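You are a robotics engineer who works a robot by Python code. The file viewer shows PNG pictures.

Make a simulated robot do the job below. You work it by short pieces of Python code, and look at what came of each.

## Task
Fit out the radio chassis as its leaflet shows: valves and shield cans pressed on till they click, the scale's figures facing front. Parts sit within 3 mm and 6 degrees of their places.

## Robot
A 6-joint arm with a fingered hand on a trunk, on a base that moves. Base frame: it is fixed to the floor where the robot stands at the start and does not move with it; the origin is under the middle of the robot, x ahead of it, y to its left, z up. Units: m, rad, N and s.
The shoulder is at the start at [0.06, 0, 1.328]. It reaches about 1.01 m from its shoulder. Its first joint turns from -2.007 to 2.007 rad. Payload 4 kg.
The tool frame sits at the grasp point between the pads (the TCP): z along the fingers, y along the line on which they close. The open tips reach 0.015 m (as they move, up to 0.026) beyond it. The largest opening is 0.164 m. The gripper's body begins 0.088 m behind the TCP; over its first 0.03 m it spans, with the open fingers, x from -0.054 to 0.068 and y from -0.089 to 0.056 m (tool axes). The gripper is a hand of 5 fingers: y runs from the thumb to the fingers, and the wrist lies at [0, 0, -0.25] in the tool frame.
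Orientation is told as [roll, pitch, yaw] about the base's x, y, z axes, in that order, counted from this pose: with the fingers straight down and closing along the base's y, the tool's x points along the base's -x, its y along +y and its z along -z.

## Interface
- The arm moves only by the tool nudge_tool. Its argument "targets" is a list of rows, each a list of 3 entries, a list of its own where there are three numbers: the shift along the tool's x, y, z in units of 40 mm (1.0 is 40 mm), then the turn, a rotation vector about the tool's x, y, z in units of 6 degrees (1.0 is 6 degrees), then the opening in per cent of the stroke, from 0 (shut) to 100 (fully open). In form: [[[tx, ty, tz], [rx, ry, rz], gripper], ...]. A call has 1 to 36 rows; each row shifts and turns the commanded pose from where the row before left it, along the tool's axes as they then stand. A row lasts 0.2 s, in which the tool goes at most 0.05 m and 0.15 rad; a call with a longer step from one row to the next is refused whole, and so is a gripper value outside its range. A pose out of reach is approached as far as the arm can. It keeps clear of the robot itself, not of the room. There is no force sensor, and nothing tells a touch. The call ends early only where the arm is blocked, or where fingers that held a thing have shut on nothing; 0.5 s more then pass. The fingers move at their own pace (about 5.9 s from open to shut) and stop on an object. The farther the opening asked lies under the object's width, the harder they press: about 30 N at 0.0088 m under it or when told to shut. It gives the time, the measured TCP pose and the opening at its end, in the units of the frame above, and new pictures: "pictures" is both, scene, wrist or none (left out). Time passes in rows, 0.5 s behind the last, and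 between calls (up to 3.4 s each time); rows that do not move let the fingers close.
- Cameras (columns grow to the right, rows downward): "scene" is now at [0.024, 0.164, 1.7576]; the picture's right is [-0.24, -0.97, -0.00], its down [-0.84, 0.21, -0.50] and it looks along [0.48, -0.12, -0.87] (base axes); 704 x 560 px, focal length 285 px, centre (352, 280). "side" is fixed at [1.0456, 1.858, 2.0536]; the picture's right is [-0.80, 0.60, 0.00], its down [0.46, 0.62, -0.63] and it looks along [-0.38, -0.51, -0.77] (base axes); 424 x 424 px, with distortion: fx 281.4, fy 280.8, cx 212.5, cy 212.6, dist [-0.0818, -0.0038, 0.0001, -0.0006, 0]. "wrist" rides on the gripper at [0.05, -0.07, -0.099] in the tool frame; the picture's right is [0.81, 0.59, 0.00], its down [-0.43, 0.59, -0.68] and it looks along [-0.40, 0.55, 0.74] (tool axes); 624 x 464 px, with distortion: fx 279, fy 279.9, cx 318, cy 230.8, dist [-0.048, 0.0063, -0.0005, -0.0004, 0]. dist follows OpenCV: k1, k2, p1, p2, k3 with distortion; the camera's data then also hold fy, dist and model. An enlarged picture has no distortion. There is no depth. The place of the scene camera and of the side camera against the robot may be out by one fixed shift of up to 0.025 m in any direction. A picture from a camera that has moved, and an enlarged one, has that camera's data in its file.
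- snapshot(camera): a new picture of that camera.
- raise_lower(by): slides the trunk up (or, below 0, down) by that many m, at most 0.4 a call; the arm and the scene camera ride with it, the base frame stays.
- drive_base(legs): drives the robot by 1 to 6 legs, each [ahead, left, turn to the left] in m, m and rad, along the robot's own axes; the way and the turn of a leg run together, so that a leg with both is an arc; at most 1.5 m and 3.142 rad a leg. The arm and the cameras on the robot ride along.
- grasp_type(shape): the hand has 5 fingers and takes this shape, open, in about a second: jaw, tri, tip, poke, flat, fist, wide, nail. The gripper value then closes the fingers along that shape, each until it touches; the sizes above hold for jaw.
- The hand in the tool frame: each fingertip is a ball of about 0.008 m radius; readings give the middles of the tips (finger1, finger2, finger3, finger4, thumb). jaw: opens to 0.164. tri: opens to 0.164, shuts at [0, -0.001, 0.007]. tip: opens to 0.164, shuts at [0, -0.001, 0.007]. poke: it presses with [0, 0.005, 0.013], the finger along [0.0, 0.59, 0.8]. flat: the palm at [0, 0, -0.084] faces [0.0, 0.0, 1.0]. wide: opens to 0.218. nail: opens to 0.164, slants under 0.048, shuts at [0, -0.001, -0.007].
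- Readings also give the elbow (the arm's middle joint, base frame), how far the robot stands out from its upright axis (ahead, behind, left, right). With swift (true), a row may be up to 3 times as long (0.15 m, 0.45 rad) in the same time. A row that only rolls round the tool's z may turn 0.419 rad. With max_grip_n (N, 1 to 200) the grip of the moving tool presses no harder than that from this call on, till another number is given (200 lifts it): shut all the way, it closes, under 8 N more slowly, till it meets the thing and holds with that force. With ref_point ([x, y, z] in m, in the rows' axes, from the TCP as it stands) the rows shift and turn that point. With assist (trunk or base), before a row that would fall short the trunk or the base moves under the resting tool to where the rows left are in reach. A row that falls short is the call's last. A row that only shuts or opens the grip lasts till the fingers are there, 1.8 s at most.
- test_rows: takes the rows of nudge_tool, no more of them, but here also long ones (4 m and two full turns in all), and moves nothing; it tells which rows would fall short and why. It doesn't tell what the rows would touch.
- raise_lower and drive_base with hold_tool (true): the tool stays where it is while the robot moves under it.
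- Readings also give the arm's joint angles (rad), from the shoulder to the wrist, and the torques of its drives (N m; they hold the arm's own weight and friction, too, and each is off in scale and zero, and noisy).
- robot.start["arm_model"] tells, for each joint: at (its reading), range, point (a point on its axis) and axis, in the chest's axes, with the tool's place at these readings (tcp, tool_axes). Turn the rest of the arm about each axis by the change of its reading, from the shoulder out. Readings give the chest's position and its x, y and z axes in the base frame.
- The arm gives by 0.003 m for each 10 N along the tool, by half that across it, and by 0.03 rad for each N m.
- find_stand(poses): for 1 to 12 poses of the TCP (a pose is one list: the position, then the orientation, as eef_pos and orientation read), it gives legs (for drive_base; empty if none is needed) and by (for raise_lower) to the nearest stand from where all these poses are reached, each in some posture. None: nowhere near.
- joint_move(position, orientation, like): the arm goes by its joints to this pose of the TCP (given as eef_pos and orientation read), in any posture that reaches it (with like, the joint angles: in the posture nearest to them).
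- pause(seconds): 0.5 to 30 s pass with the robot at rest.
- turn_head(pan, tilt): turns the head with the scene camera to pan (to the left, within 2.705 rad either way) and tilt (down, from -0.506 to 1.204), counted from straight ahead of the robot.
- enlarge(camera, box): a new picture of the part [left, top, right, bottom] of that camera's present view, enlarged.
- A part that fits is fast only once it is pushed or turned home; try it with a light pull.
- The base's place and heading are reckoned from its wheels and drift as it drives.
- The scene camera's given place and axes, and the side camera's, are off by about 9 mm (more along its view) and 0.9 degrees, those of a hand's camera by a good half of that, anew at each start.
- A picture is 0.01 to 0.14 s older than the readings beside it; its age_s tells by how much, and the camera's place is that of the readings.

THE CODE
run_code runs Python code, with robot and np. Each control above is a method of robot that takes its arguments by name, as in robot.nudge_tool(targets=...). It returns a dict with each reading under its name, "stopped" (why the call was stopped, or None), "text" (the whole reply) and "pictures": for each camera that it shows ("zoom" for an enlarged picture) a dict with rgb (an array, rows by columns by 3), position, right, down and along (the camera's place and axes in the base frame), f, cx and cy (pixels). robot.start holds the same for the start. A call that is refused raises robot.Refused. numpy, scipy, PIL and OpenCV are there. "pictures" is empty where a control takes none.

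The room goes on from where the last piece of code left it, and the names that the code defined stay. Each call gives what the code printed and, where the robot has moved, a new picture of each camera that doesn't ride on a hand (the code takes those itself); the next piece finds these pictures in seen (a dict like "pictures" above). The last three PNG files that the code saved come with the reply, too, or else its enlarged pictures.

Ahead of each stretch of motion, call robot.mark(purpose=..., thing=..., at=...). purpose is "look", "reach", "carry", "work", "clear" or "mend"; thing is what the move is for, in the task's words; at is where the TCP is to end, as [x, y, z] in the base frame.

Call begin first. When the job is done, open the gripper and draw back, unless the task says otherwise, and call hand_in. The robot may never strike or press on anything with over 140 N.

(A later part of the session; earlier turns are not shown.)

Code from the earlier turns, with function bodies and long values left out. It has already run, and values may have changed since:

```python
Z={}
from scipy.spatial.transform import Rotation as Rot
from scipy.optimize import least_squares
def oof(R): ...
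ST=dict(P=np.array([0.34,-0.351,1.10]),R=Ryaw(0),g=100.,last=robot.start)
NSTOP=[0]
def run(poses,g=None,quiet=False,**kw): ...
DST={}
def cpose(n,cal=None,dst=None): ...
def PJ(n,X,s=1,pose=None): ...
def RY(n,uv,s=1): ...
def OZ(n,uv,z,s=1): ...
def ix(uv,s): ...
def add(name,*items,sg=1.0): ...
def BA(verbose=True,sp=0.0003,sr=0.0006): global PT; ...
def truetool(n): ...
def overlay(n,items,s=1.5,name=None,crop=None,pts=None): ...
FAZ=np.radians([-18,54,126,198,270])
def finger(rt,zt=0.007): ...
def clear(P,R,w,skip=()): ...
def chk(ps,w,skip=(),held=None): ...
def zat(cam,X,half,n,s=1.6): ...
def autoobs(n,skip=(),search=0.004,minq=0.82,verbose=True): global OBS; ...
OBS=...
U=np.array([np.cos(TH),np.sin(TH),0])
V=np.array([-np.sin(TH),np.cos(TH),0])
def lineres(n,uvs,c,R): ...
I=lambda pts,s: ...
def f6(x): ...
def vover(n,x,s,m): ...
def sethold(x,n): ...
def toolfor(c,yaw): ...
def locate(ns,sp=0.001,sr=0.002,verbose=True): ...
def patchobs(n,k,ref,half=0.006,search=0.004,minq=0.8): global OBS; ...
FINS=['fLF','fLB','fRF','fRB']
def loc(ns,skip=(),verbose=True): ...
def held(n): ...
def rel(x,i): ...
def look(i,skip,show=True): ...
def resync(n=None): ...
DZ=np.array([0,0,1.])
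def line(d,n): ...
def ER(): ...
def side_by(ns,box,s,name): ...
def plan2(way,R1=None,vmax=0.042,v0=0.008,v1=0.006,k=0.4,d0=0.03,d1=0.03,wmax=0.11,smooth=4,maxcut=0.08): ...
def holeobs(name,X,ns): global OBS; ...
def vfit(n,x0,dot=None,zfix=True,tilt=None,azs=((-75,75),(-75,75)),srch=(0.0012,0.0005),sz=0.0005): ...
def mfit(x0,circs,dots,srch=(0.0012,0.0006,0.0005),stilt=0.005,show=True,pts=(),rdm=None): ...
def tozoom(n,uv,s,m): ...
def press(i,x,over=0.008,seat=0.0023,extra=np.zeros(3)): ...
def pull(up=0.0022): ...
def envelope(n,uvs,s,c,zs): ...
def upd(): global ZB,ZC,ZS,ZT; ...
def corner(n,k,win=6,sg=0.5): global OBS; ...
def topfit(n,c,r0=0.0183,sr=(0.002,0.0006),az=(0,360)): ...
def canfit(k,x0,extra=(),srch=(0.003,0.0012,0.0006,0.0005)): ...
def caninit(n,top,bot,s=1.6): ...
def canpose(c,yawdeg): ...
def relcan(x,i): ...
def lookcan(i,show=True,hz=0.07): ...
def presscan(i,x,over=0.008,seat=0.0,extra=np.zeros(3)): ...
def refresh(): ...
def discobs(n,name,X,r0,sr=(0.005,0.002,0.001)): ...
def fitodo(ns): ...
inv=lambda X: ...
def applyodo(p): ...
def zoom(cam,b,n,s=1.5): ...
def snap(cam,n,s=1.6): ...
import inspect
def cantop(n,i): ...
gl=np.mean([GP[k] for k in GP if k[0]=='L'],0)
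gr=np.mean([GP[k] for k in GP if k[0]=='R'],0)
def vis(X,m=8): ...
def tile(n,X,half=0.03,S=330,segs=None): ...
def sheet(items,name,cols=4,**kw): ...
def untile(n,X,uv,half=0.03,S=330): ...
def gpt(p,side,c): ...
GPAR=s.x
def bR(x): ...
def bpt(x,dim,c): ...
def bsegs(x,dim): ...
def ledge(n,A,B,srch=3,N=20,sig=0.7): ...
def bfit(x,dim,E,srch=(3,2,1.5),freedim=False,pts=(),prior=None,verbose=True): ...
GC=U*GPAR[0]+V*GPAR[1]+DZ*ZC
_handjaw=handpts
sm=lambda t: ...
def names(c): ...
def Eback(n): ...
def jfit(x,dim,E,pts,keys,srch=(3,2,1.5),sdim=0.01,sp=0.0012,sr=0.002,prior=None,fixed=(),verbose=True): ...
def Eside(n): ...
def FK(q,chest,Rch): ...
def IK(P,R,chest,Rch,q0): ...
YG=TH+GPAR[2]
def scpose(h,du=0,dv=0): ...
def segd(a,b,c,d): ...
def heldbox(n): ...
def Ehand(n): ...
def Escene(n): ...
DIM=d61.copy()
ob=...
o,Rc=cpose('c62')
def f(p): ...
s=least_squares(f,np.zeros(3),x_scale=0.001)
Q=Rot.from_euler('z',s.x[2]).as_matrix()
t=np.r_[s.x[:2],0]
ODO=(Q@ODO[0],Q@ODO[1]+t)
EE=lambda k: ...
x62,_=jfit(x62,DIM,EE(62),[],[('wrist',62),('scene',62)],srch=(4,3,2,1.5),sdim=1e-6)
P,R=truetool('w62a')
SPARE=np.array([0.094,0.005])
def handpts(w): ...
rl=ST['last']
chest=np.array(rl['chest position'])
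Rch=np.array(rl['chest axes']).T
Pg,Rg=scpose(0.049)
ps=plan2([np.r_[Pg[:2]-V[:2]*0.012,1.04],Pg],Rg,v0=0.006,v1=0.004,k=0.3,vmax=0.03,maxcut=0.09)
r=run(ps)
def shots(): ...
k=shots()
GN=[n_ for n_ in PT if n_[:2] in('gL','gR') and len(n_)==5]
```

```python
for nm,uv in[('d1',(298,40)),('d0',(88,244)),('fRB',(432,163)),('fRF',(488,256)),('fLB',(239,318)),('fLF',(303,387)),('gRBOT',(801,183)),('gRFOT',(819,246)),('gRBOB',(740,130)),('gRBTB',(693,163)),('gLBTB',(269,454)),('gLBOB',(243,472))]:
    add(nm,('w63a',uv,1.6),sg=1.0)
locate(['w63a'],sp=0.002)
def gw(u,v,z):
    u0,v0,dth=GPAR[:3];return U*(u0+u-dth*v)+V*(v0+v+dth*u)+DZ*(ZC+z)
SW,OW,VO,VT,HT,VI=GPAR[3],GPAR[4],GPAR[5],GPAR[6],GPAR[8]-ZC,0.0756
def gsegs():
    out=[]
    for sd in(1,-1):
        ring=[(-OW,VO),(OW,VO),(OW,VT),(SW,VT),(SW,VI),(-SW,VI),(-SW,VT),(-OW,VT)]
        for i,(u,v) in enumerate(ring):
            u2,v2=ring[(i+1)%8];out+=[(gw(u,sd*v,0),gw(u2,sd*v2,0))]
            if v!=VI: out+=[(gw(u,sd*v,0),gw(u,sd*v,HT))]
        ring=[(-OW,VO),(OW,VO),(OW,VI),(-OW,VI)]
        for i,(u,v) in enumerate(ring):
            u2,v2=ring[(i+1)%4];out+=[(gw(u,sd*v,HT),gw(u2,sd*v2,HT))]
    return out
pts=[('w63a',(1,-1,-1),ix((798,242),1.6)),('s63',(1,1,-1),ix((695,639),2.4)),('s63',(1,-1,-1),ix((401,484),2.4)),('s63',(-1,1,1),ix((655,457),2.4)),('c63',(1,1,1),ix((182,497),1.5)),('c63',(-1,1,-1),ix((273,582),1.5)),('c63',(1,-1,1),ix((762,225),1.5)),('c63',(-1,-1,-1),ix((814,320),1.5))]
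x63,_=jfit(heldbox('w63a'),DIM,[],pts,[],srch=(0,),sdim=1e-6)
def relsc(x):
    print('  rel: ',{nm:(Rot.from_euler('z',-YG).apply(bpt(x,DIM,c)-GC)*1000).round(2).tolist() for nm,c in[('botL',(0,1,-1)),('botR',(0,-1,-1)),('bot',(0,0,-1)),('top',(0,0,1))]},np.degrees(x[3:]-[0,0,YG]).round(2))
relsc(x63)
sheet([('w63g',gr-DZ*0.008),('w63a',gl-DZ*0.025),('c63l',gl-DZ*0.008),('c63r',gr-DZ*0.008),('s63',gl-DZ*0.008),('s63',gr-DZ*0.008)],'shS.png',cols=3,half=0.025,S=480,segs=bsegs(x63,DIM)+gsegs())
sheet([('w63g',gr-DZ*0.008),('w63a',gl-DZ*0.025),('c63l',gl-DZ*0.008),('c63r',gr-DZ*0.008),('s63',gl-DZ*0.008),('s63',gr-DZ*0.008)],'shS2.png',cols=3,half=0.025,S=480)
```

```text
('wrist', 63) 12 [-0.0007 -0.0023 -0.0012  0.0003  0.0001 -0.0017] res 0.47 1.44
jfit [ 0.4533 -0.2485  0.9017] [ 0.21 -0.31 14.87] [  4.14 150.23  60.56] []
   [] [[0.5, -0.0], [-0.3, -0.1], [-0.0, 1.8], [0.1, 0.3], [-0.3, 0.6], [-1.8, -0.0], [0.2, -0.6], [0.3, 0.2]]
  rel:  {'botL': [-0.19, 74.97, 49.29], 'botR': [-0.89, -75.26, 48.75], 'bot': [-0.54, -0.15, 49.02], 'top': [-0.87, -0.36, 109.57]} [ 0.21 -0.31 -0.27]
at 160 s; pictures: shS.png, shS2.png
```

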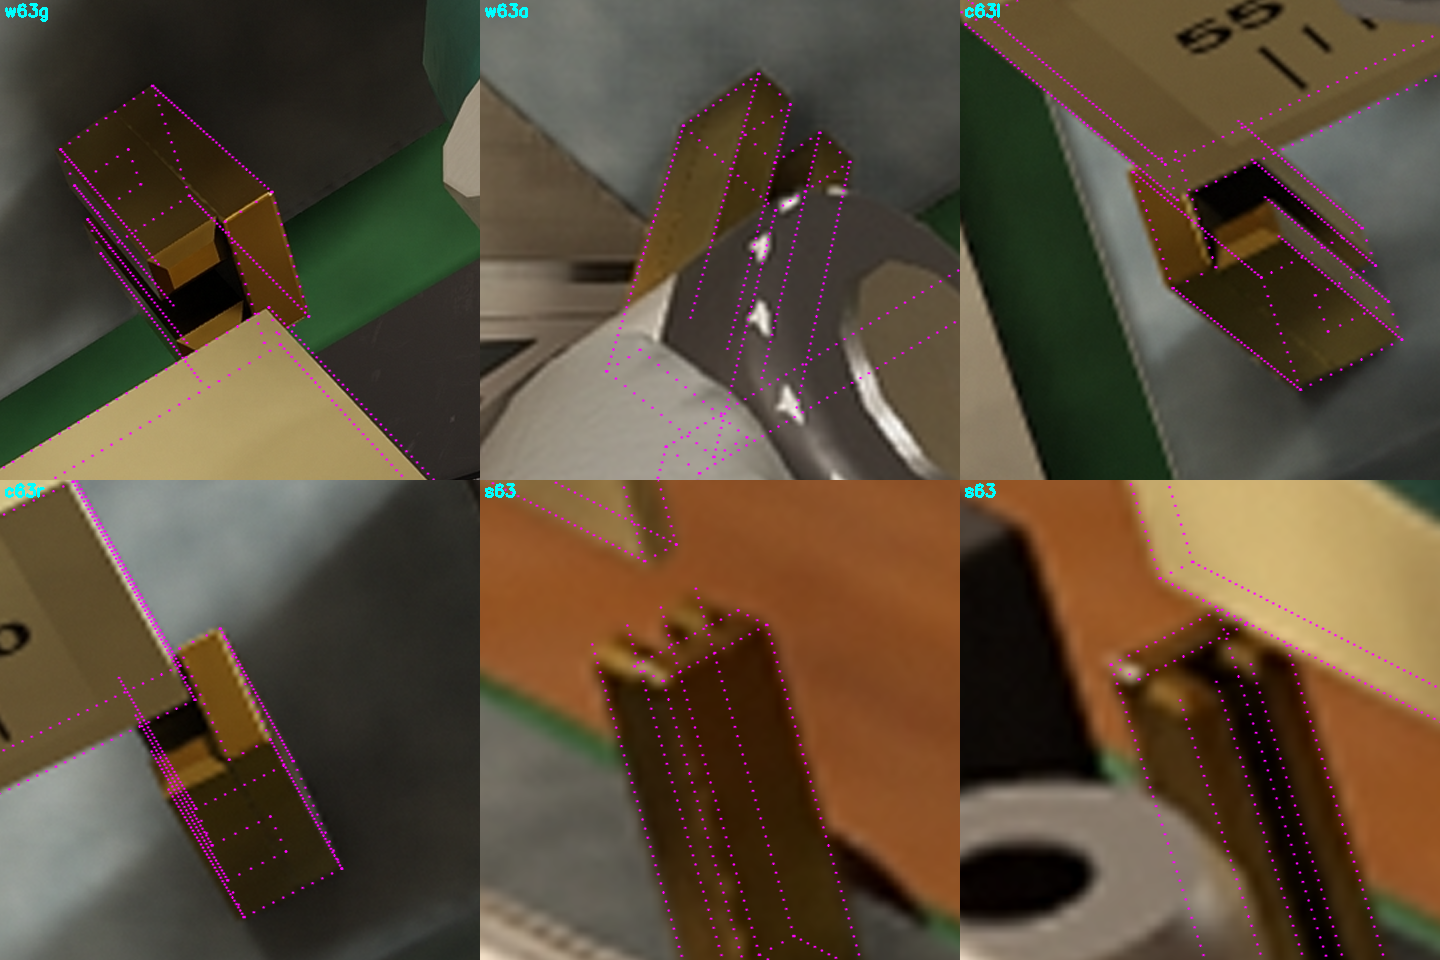

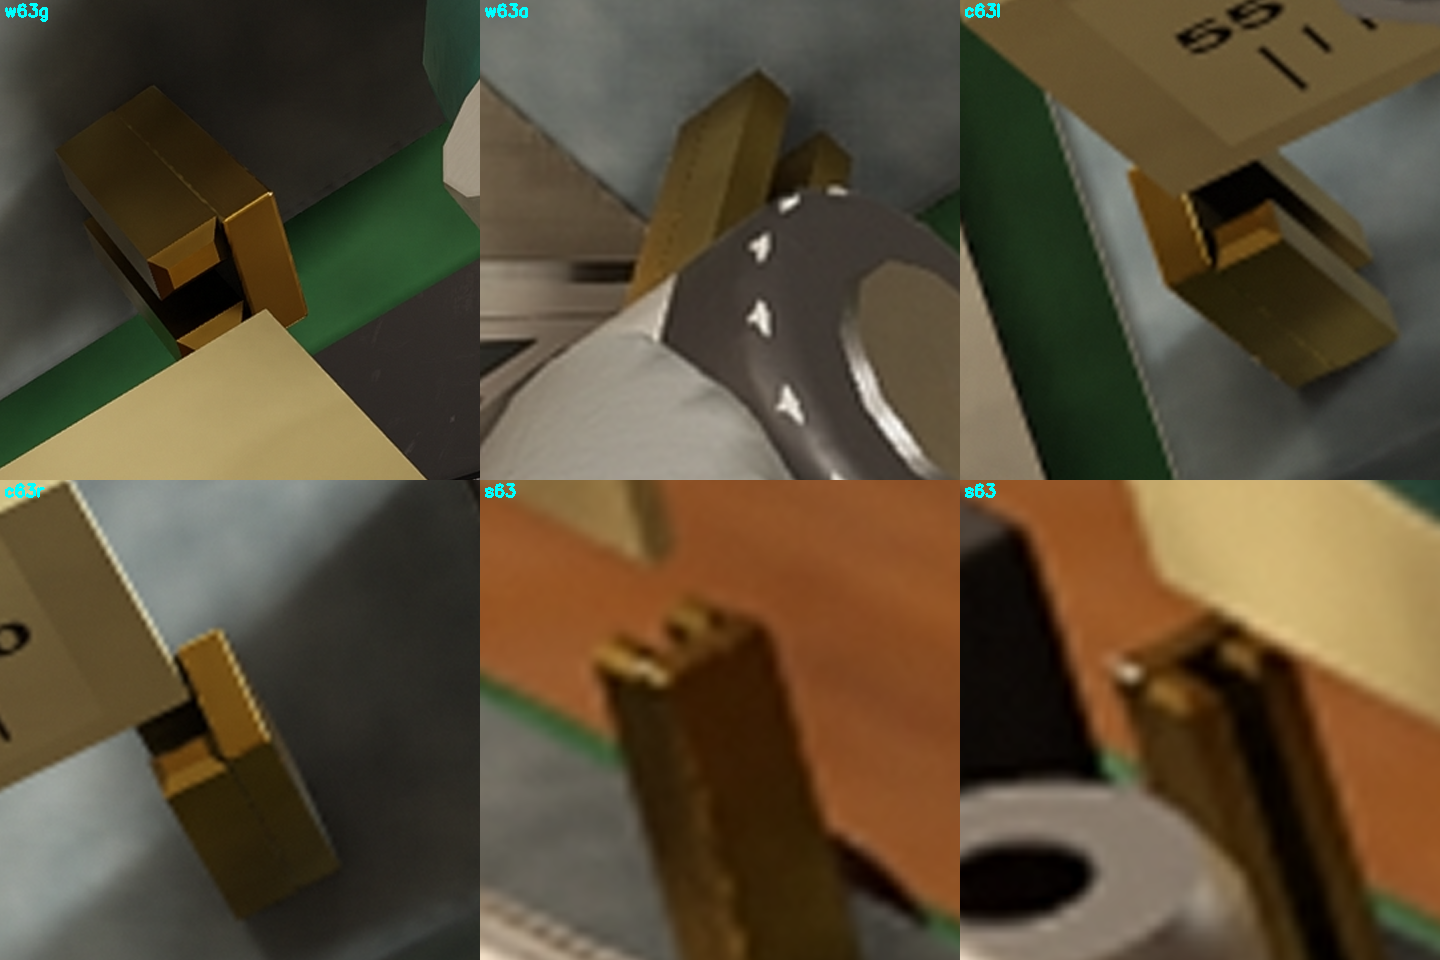

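```python
def gedges(k,ztop=0.036):
    vz=lambda u,v,a=0.002,b=ztop:(gw(u,v,a),gw(u,v,b))
    W=[(f'w{k}g',)+e for e in[vz(OW,-VO),(gw(OW*0.85,-VO,HT),gw(-OW*0.5,-VO,HT)),vz(OW,-VT),(gw(OW,-VO+0.001,0),gw(OW,-VT-0.001,0)),vz(-OW,-VT,0.002,0.02)]]
    W+=[(f'w{k}a',)+e for e in[vz(OW,VO,0.002,0.02),(gw(OW,VO-0.001,0),gw(OW,VT+0.001,0)),vz(SW,VT,0.001,0.008),vz(OW,VT,0.002,0.014)]]
    C=[(f'c{k}l',)+e for e in[(gw(OW*0.5,VO,HT),gw(-OW*0.85,VO,HT)),vz(-OW,VO),(gw(-OW,VO-0.001,0),gw(-OW,VT+0.001,0)),vz(-OW,VT),vz(-SW,VT,0.002,0.03)]]
    C+=[(f'c{k}r',)+e for e in[(gw(OW,-VO+0.0007,HT),gw(OW,-VI-0.0015,HT)),(gw(-OW,-VO+0.0007,HT),gw(-OW,-VI-0.0007,HT)),vz(-OW,-VO),(gw(-OW,-VO+0.001,0),gw(-OW,-VT-0.001,0)),vz(-OW,-VT)]]
    Sd=[(f's{k}',)+e for e in[vz(-OW,VO,0.012),vz(OW,VT),vz(-OW,-VT,0.004,0.03)]]
    return W+C+Sd
def pedges(k,bottom=True):
    w,c,s_=f'w{k}a',f'c{k}',f's{k}'
    E=[(w,(-1,-0.8,1),(-1,-0.3,1)),(w,(-1,-0.3,1),(-1,0.5,1)),(w,(1,-1,-0.8),(1,-1,0.3)),(w,(1,-0.8,-1),(1,0.5,-1)),(w,(1,-0.8,-1),(1,-0.3,-1))]
    E+=[(c,(1,-0.95,1),(1,-0.5,1)),(c,(1,0.95,1),(1,0.7,1)),(c,(-1,-0.95,1),(-1,-0.5,1)),(c,(-1,0.95,1),(-1,0.7,1)),(c,(-1,-0.85,-1),(-1,-0.3,-1)),(c,(-1,0.85,-1),(-1,0.6,-1)),(c+'l',(-1,1,-0.7),(-1,1,0.9)),(c+'r',(1,-1,-0.7),(1,-1,0.9))]
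    E+=[(s_,(-1,-0.9,1),(-1,-0.3,1)),(s_,(-1,1,-0.7),(-1,1,0.9)),(s_,(1,-0.7,-1),(1,0.4,-1)),(s_,(1,-1,-0.8),(1,-1,-0.2))]
    return E
def gfit(k,x,PE=None,GE=None,srch=(3,2,1.5),verbose=True):
    keys=[('wrist',k),('scene',k),('side',k)];sig=np.r_[[0.002]*3,[0.002]*3,[0.001]*3,[0.002]*3,[1e-5]*3,[0.0002]*3]
    PE=PE or pedges(k);GE=GE or gedges(k)
    p=np.r_[x,np.concatenate([DST.get(q,np.zeros(6)) for q in keys])]
    def setd(p):
        for i,q in enumerate(keys): DST[q]=p[6+6*i:12+6*i].copy()
    fo=[o for o in OBS if o[0] in(f'w{k}a',f'c{k}') and o[1] in PT]
    for sr_ in srch:
        setd(p);ob=[];og=[]
        for n,a,b in PE:
            a,b=np.array(a,float),np.array(b,float);e=ledge(n,bpt(p,DIM,a),bpt(p,DIM,b),sr_,N=12)
            if len(e)>3: ob.append((n,np.array([a*(1-t)+b*t for t,_,_ in e]),np.array([q for _,q,_ in e]),np.array([m for _,_,m in e])))
        for n,a,b in GE:
            e=ledge(n,a,b,sr_,N=8)
            if len(e)>2: og.append((n,np.array([a*(1-t)+b*t for t,_,_ in e]),np.array([q for _,q,_ in e]),np.array([m for _,_,m in e])))
        def res(p): return [((PJ(n,bpt(p,DIM,c))-q)*m).sum(1) for n,c,q,m in ob]+[((PJ(n,X)-q)*m).sum(1) for n,X,q,m in og]
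        def f(p):
            setd(p);return np.concatenate(res(p)+[(PJ(o[0],PT[o[1]])-o[2])/max(o[3],0.5) for o in fo]+[p[6:]/sig])
        s=least_squares(f,p,x_scale=0.001,loss='soft_l1',f_scale=0.7);p=s.x;setd(p)
    if verbose: print((p[6:]*1000).round(1),[(o[0],len(r_),round(float(np.median(r_)),1)) for o,r_ in zip(ob+og,res(p))])
    relsc(p[:6]);P,R=truetool(f'w{k}a')
    print('  tool err mm',((P-ST['P'])*1000).round(2),'deg',np.degrees(Rot.from_matrix(R@ST['R'].T).as_rotvec()).round(2),'inhand',((R.T@(p[:3]-P)-ST['hp'])*1000).round(2),np.degrees(Rot.from_matrix(R.T@bR(p)@ST['hR'].T).as_rotvec()).round(2))
    return p[:6]
x63=gfit(63,x63)
# inner faces of the end plates
for n_,sd in[('w63g',-1),('c63r',-1),('c63l',1)]:
    e=ledge(n_,gw(-0.002,sd*VI,HT),gw(0.001,sd*VI,HT),3,N=8)
    print(n_,[round(float(Rot.from_euler('z',-YG).apply(OZ(n_,q+0.5,ZC+HT,1)-GC)[1]*1000),2) for _,q,_ in e])
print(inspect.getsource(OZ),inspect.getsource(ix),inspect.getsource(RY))
```

```text
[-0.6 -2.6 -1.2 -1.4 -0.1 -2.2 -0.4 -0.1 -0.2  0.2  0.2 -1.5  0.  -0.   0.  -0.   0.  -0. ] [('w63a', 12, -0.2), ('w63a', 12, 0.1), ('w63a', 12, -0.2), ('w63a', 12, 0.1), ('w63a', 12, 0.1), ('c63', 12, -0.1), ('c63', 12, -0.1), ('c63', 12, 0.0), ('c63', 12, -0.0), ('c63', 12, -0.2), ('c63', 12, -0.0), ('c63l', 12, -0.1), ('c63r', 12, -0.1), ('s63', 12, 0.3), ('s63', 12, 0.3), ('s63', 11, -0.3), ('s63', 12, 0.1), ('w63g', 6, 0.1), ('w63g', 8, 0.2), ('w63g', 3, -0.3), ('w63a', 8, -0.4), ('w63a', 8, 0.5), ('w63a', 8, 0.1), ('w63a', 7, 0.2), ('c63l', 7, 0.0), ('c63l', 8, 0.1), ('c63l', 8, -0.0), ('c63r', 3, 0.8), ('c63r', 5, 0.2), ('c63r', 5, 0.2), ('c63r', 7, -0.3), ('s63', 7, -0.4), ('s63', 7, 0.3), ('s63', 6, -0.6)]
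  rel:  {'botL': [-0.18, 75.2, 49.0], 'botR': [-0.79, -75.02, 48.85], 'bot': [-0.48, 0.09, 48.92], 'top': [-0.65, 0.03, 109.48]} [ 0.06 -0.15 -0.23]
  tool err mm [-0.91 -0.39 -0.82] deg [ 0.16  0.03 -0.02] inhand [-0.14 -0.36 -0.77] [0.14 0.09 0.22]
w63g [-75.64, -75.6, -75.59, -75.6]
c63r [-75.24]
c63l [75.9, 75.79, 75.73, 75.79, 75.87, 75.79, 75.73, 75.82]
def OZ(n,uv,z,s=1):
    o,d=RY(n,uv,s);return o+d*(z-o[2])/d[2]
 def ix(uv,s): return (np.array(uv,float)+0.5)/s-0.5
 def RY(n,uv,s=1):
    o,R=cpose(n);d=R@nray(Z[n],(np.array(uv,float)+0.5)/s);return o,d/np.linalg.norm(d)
at 160 s; pictures: none, as the robot has not moved
```

```python
def sethold2(x,k):
    P,R=truetool(f'w{k}a');ST['P'],ST['R']=P,R;ST['hp']=R.T@(x[:3]-P);ST['hR']=R.T@bR(x)
def looksc(PE=None,GE=None,show=True):
    k=shots();n_=f'w{k}a'
    for it,sr_ in enumerate([0.005,0.0015]):
        autoobs(n_,['h0','h1','h2','h3'],search=sr_,verbose=False)
        for q in FINS+['gRBOT','gLBTB']: patchobs(n_,q,'w63a',search=sr_)
        locate([n_],sp=0.002,verbose=it==1)
    DST[('scene',k)]=DST[('scene',63)].copy()
    x=gfit(k,heldbox(n_),PE and PE(k),GE and GE(k),srch=(4,3,2,1.5))
    if show:
        its=[(f'w{k}g',gr-DZ*0.008),(n_,gl-DZ*0.025),(f'c{k}l',gl-DZ*0.008),(f'c{k}r',gr-DZ*0.008),(f's{k}',gl-DZ*0.008),(f's{k}',gr-DZ*0.008)]
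        sheet(its,'shS.png',cols=3,half=0.025,S=480,segs=bsegs(x,DIM)+gsegs());sheet(its,'shS2.png',cols=3,half=0.025,S=480)
    return x
sethold2(x63,63)
ps=[scpose(h) for h in(0.046,0.043,0.0416)]
r=run(ps)
x64=looksc()
```

```text
t 160.9 stopped None pos [0.455, -0.2459, 0.9166] cmd [ 0.4556 -0.2471  0.9153] ori(deg) [  4.64  -1.15 106.68] cmd [  4.67  -1.19 106.73] w 0.0017
  tq [-0.37, -20.4, -0.52, -4.48, 0.07, 0.04, 0.05] q [-0.826, 0.876, 0.0, 1.859, 0.127, 0.468, -2.724] chest [0.0821, -0.6042, 1.3278]
('wrist', 64) 7 [ 0.0004 -0.0007 -0.0006  0.0002  0.0003 -0.0006] res 0.28 0.7
[ 0.3 -1.1 -0.5 -2.   0.4 -0.1  0.4 -0.3 -4.2  1.   0.8 -1.4 -0.  -0.  -0.   0.  -0.  -0. ] [('w64a', 12, -0.1), ('w64a', 12, 0.0), ('w64a', 12, -0.1), ('w64a', 12, -0.0), ('w64a', 12, 0.0), ('c64', 12, -0.1), ('c64', 12, -0.1), ('c64', 12, 0.1), ('c64', 12, -0.0), ('c64', 12, -0.0), ('c64', 12, -0.0), ('c64l', 11, -0.1), ('c64r', 10, 0.1), ('s64', 11, 0.1), ('s64', 11, 0.1), ('s64', 12, -0.2), ('s64', 12, 0.1), ('w64g', 7, 0.0), ('w64g', 8, 0.2), ('w64g', 7, -0.7), ('w64a', 7, -0.3), ('w64a', 8, 0.4), ('w64a', 5, 0.1), ('w64a', 7, 0.2), ('c64l', 6, 0.0), ('c64l', 8, 0.2), ('c64l', 8, -0.1), ('c64r', 7, 0.4), ('c64r', 5, -0.5), ('c64r', 8, 0.1), ('s64', 7, -0.3), ('s64', 7, 0.3), ('s64', 6, -0.6)]
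  rel:  {'botL': [0.64, 74.41, 42.03], 'botR': [0.29, -75.82, 42.17], 'bot': [0.46, -0.7, 42.1], 'top': [-0.15, -0.65, 102.66]} [-0.05 -0.58 -0.13]
  tool err mm [ 0.09 -0.66  0.3 ] deg [-0.05 -0.03  0.04] inhand [-0.   -0.22 -0.22] [0.57 0.   0.17]
at 161 s; pictures: scene, side, shS.png, shS2.png
```

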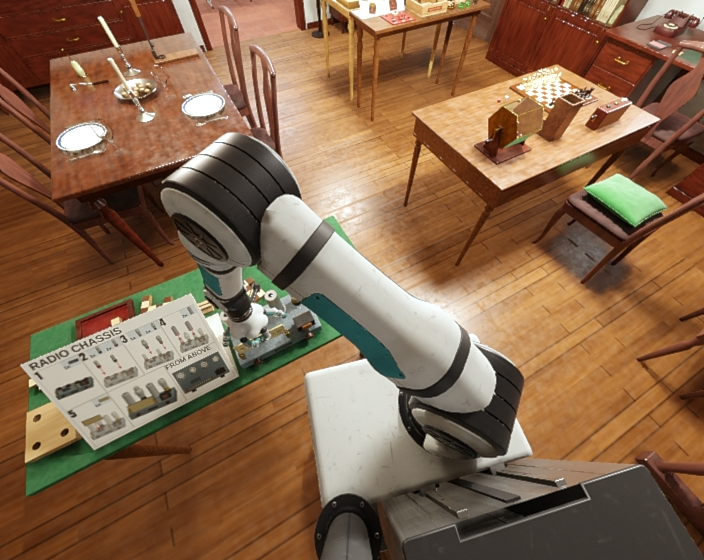

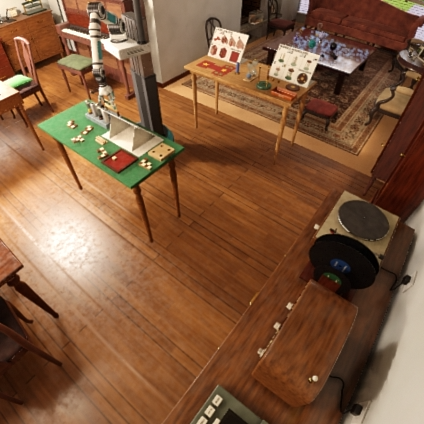

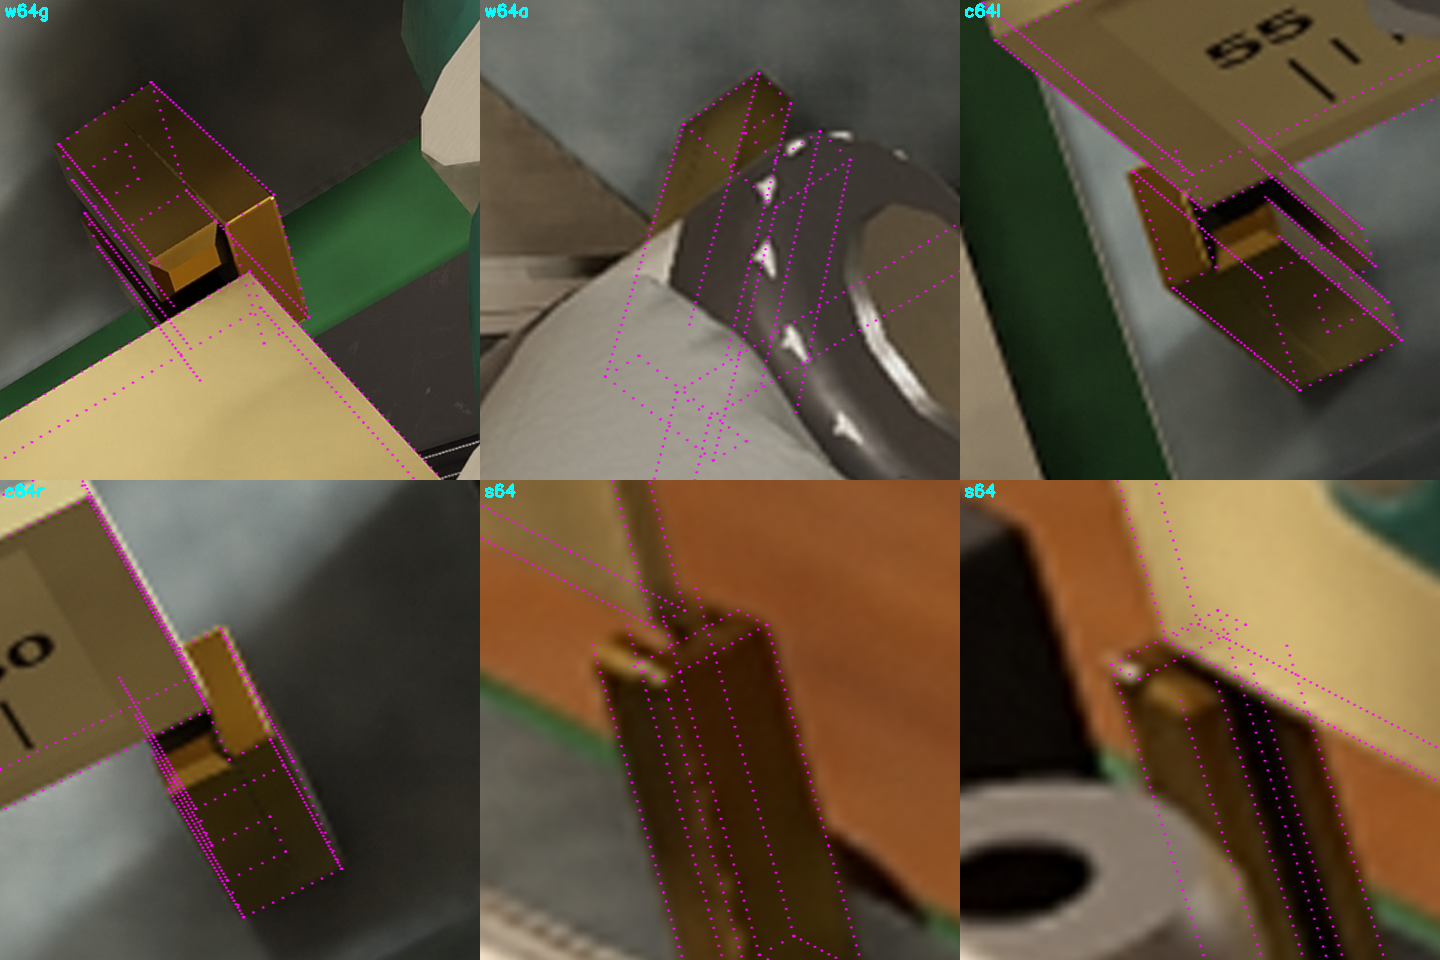

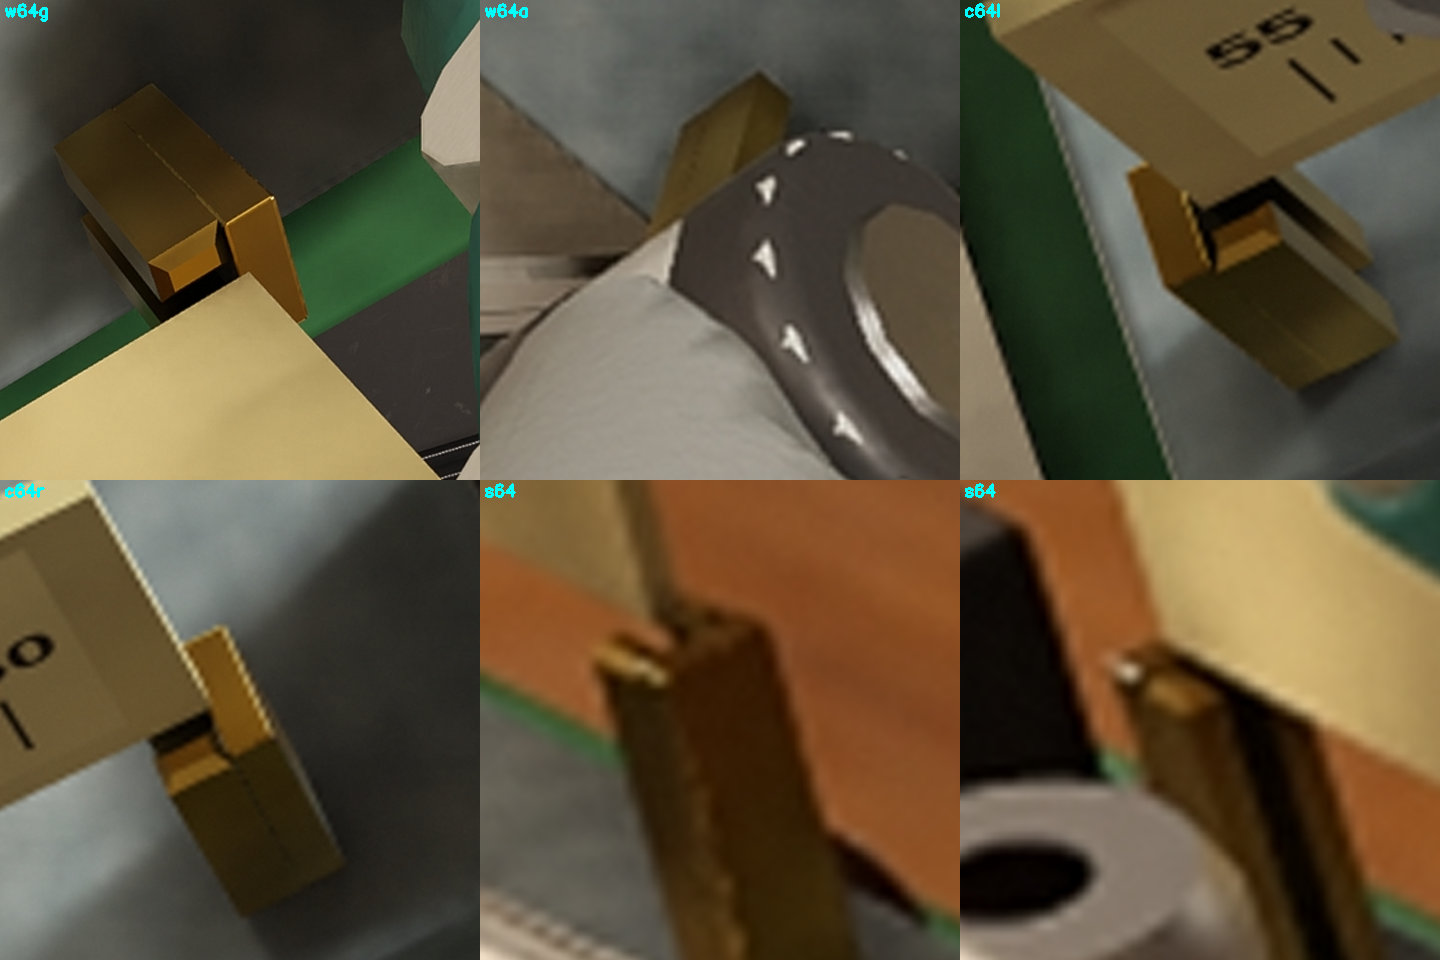

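```python
sethold2(x64,64)
ps=[scpose(h,0,-0.0001) for h in(0.0417,0.0405,0.0385,0.036)]
r=run(ps)
def ge2(k): return [e for i,e in enumerate(gedges(k)) if i not in(4,5,7,8)]
x65=looksc(GE=ge2)
```

```text
t 162.2 stopped None pos [0.4552, -0.2445, 0.9103] cmd [ 0.4556 -0.2472  0.9094] ori(deg) [  5.04  -1.32 106.68] cmd [  5.24  -1.2  106.9 ] w 0.0017
  tq [-0.86, -19.83, 0.05, -4.59, 0.14, -0.17, 0.07] q [-0.822, 0.895, 0.0, 1.841, 0.145, 0.471, -2.744] chest [0.0822, -0.6042, 1.3278]
('wrist', 65) 6 [ 0.0005 -0.001  -0.0028  0.0006  0.0014 -0.0005] res 0.84 1.99
[ 0.7 -1.7 -2.3 -0.9  0.4 -1.5 -0.2 -0.1 -0.5  0.4  0.  -1.5 -0.  -0.  -0.   0.1 -0.   0. ] [('w65a', 12, 0.0), ('w65a', 12, 0.0), ('w65a', 12, -0.0), ('w65a', 12, -0.1), ('w65a', 12, 0.0), ('c65', 12, -0.1), ('c65', 12, -0.1), ('c65', 12, 0.1), ('c65', 12, 0.0), ('c65', 12, -0.0), ('c65', 12, -0.1), ('c65l', 11, -0.0), ('c65r', 10, -0.1), ('s65', 11, 0.1), ('s65', 12, 0.2), ('s65', 12, -0.1), ('s65', 12, -0.0), ('w65g', 3, -0.1), ('w65g', 3, 0.0), ('w65g', 5, 0.1), ('w65a', 8, 0.0), ('c65l', 7, 0.0), ('c65l', 8, 0.1), ('c65l', 8, -0.1), ('c65r', 6, 0.9), ('c65r', 5, -0.7), ('c65r', 6, 0.1), ('c65r', 7, -0.2), ('s65', 7, -0.4), ('s65', 7, 0.2), ('s65', 3, -0.6)]
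  rel:  {'botL': [0.41, 75.41, 36.01], 'botR': [0.29, -74.82, 35.35], 'bot': [0.35, 0.29, 35.68], 'top': [0.93, 0.03, 96.24]} [ 0.25  0.55 -0.05]
  tool err mm [ 0.89  0.49 -0.11] deg [ 0.13 -0.05 -0.1 ] inhand [0.01 0.35 0.24] [-0.63 -0.16 -0.05]
at 162 s; pictures: scene, side, shS.png, shS2.png
```

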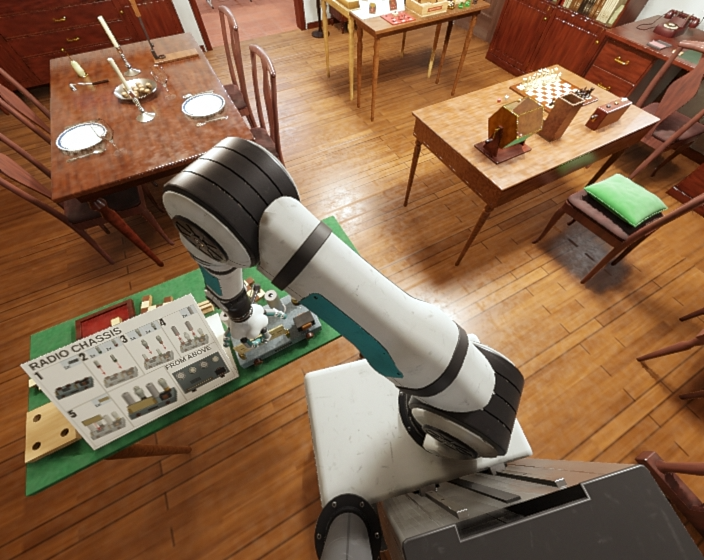

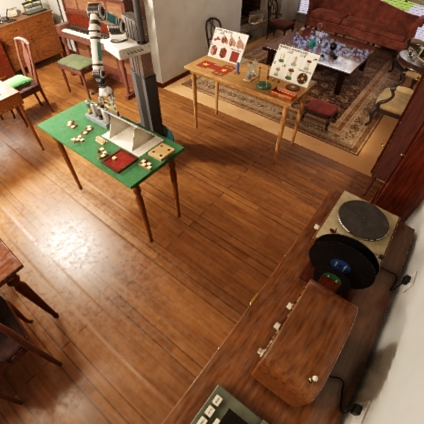

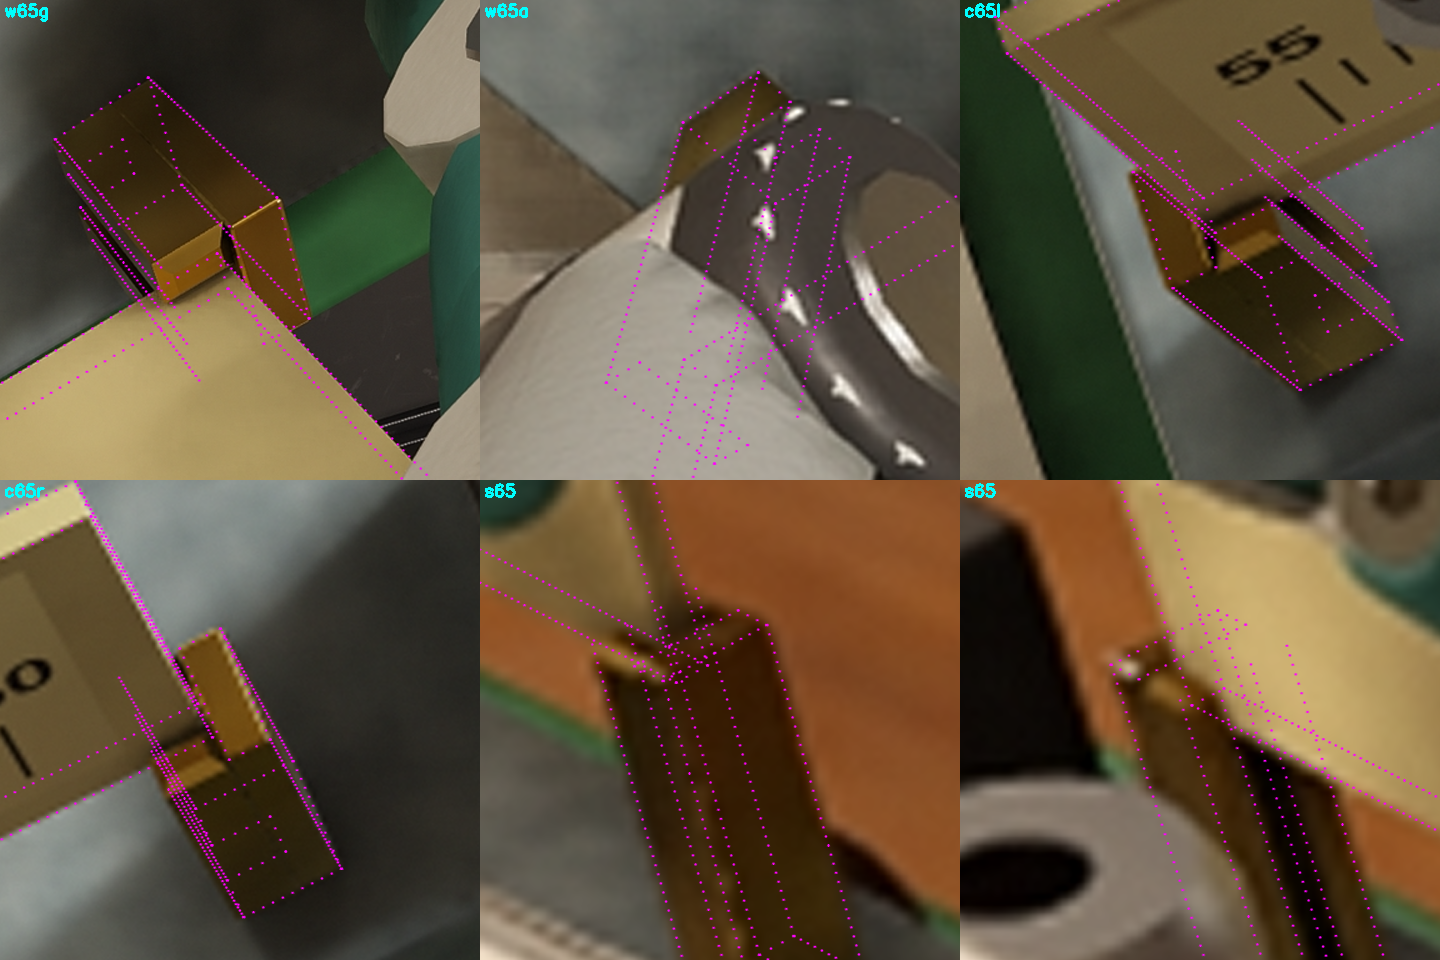

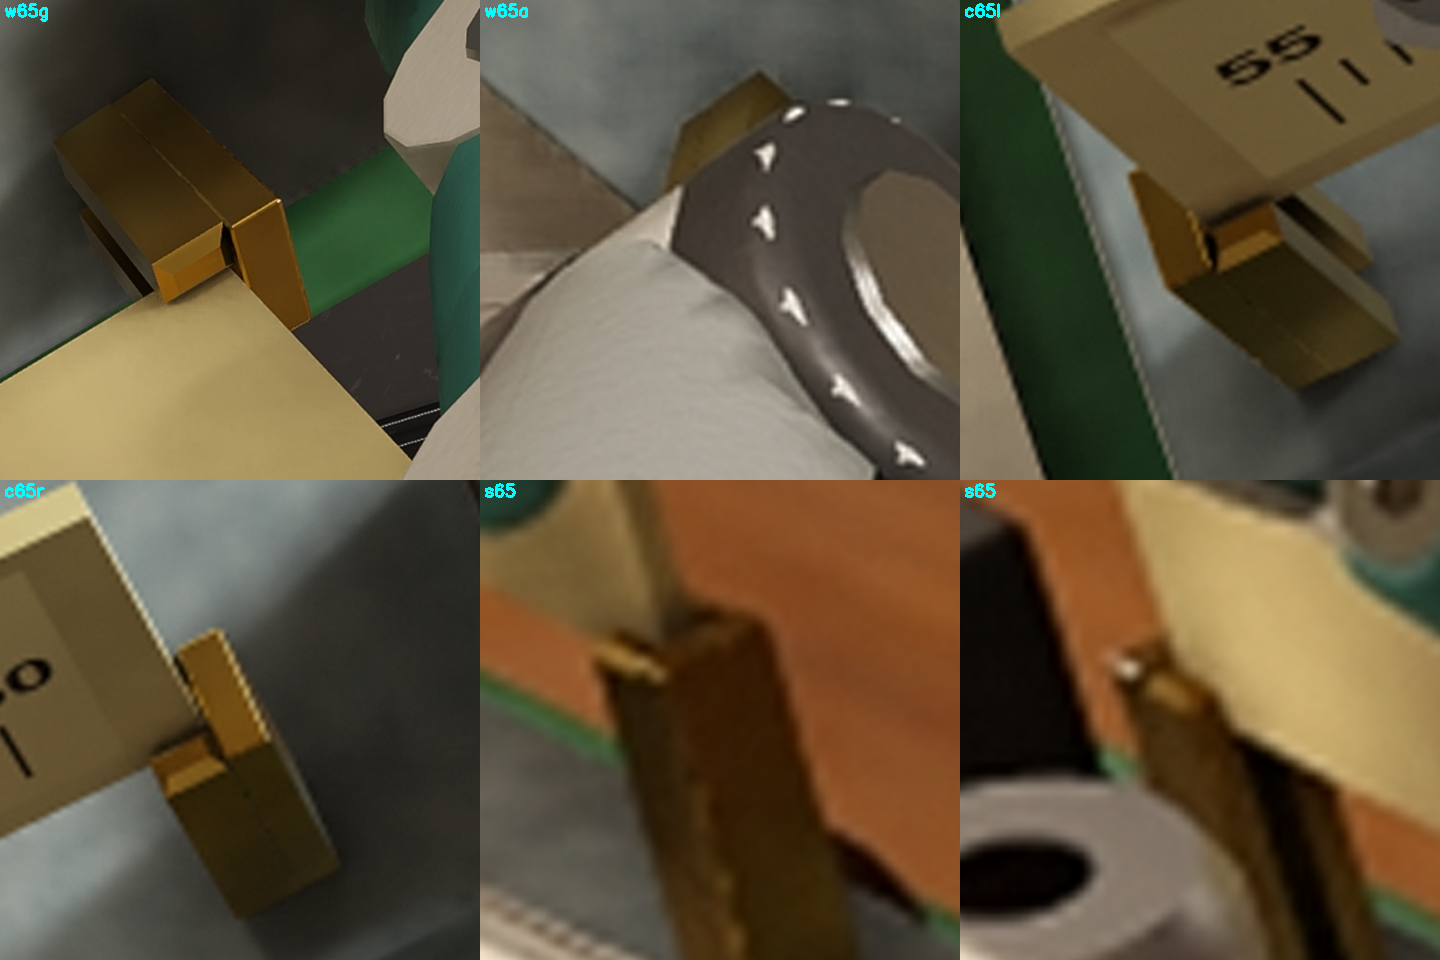

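```python
sethold2(x65,65)
ps=[scpose(h) for h in(0.033,0.028,0.022,0.016,0.010,0.005,0.0015,-0.001,-0.0025)]
chk(ps,0.002)
r=run(ps);print(r['fingertips'])
def ge3(k): return [e for i,e in enumerate(gedges(k)) if i not in(4,5,6,7,8)]
def pe3(k): return [e for i,e in enumerate(pedges(k)) if i not in(2,11,12,14,15,16)]+[(f'c{k}l',(-1,1,0.45),(-1,1,0.9)),(f'c{k}r',(1,-1,0.45),(1,-1,0.9)),(f's{k}',(-1,1,0.45),(-1,1,0.9)),(f's{k}',(-1,0.8,1),(-1,0.97,1))]
x66=looksc(PE=pe3,GE=ge3)
overlay('s66',[],2.4)
```

```text
rows 9 {'leaf': (21.1, 'f4s', [0.456, -0.247, 0.871])}
every row is in reach
t 164.5 stopped None pos [0.4545, -0.2438, 0.8751] cmd [ 0.4557 -0.247   0.8712] ori(deg) [  4.58  -0.92 106.8 ] cmd [  4.62  -1.04 106.86] w 0.0021
  tq [-0.01, -16.4, -0.34, -2.07, 0.06, -0.38, 0.01] q [-0.826, 0.983, 0.0, 1.801, 0.143, 0.421, -2.74] chest [0.0821, -0.6053, 1.3272]
[[0.0892, -0.0291, 0.0052], [0.0066, 0.0076, 0.0081], [-0.0049, 0.0076, 0.0062], [-0.0899, -0.0288, 0.0052], [0.0001, -0.0055, 0.0048]]
('wrist', 66) 3 [-0.0006 -0.0011 -0.001   0.0007 -0.0001 -0.0003] res 0.55 0.82
[-0.5 -1.3 -1.2 -0.4  0.2 -0.3  0.  -0.2 -0.6  0.3 -0.1 -1.6  0.   0.   0.  -0.   0.   0. ] [('w66a', 11, 0.0), ('w66a', 10, 0.1), ('w66a', 12, -0.0), ('w66a', 12, -0.1), ('c66', 12, -0.1), ('c66', 12, -0.1), ('c66', 12, 0.1), ('c66', 12, 0.0), ('c66', 12, -0.0), ('c66', 12, -0.1), ('s66', 11, 0.0), ('c66l', 11, -0.1), ('c66r', 12, 0.1), ('s66', 12, 0.2), ('s66', 11, 0.0), ('w66g', 7, -0.1), ('w66g', 5, -0.0), ('c66l', 7, 0.1), ('c66l', 6, 0.1), ('c66l', 8, -0.0), ('c66r', 5, 0.9), ('c66r', 6, -0.4), ('c66r', 7, -0.2), ('c66r', 7, -0.1), ('s66', 7, -0.4), ('s66', 4, 0.1)]
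  rel:  {'botL': [0.25, 74.99, 1.45], 'botR': [0.13, -75.24, 1.66], 'bot': [0.19, -0.13, 1.56], 'top': [-0.5, -0.04, 62.11]} [-0.08 -0.65 -0.05]
  tool err mm [-0.13  0.1   3.15] deg [ 0.    0.13 -0.06] inhand [ 0.22  0.1  -0.9 ] [ 0.78  0.14 -0.01]
at 165 s; pictures: scene, side, shS.png, shS2.png, s66_o.png
```

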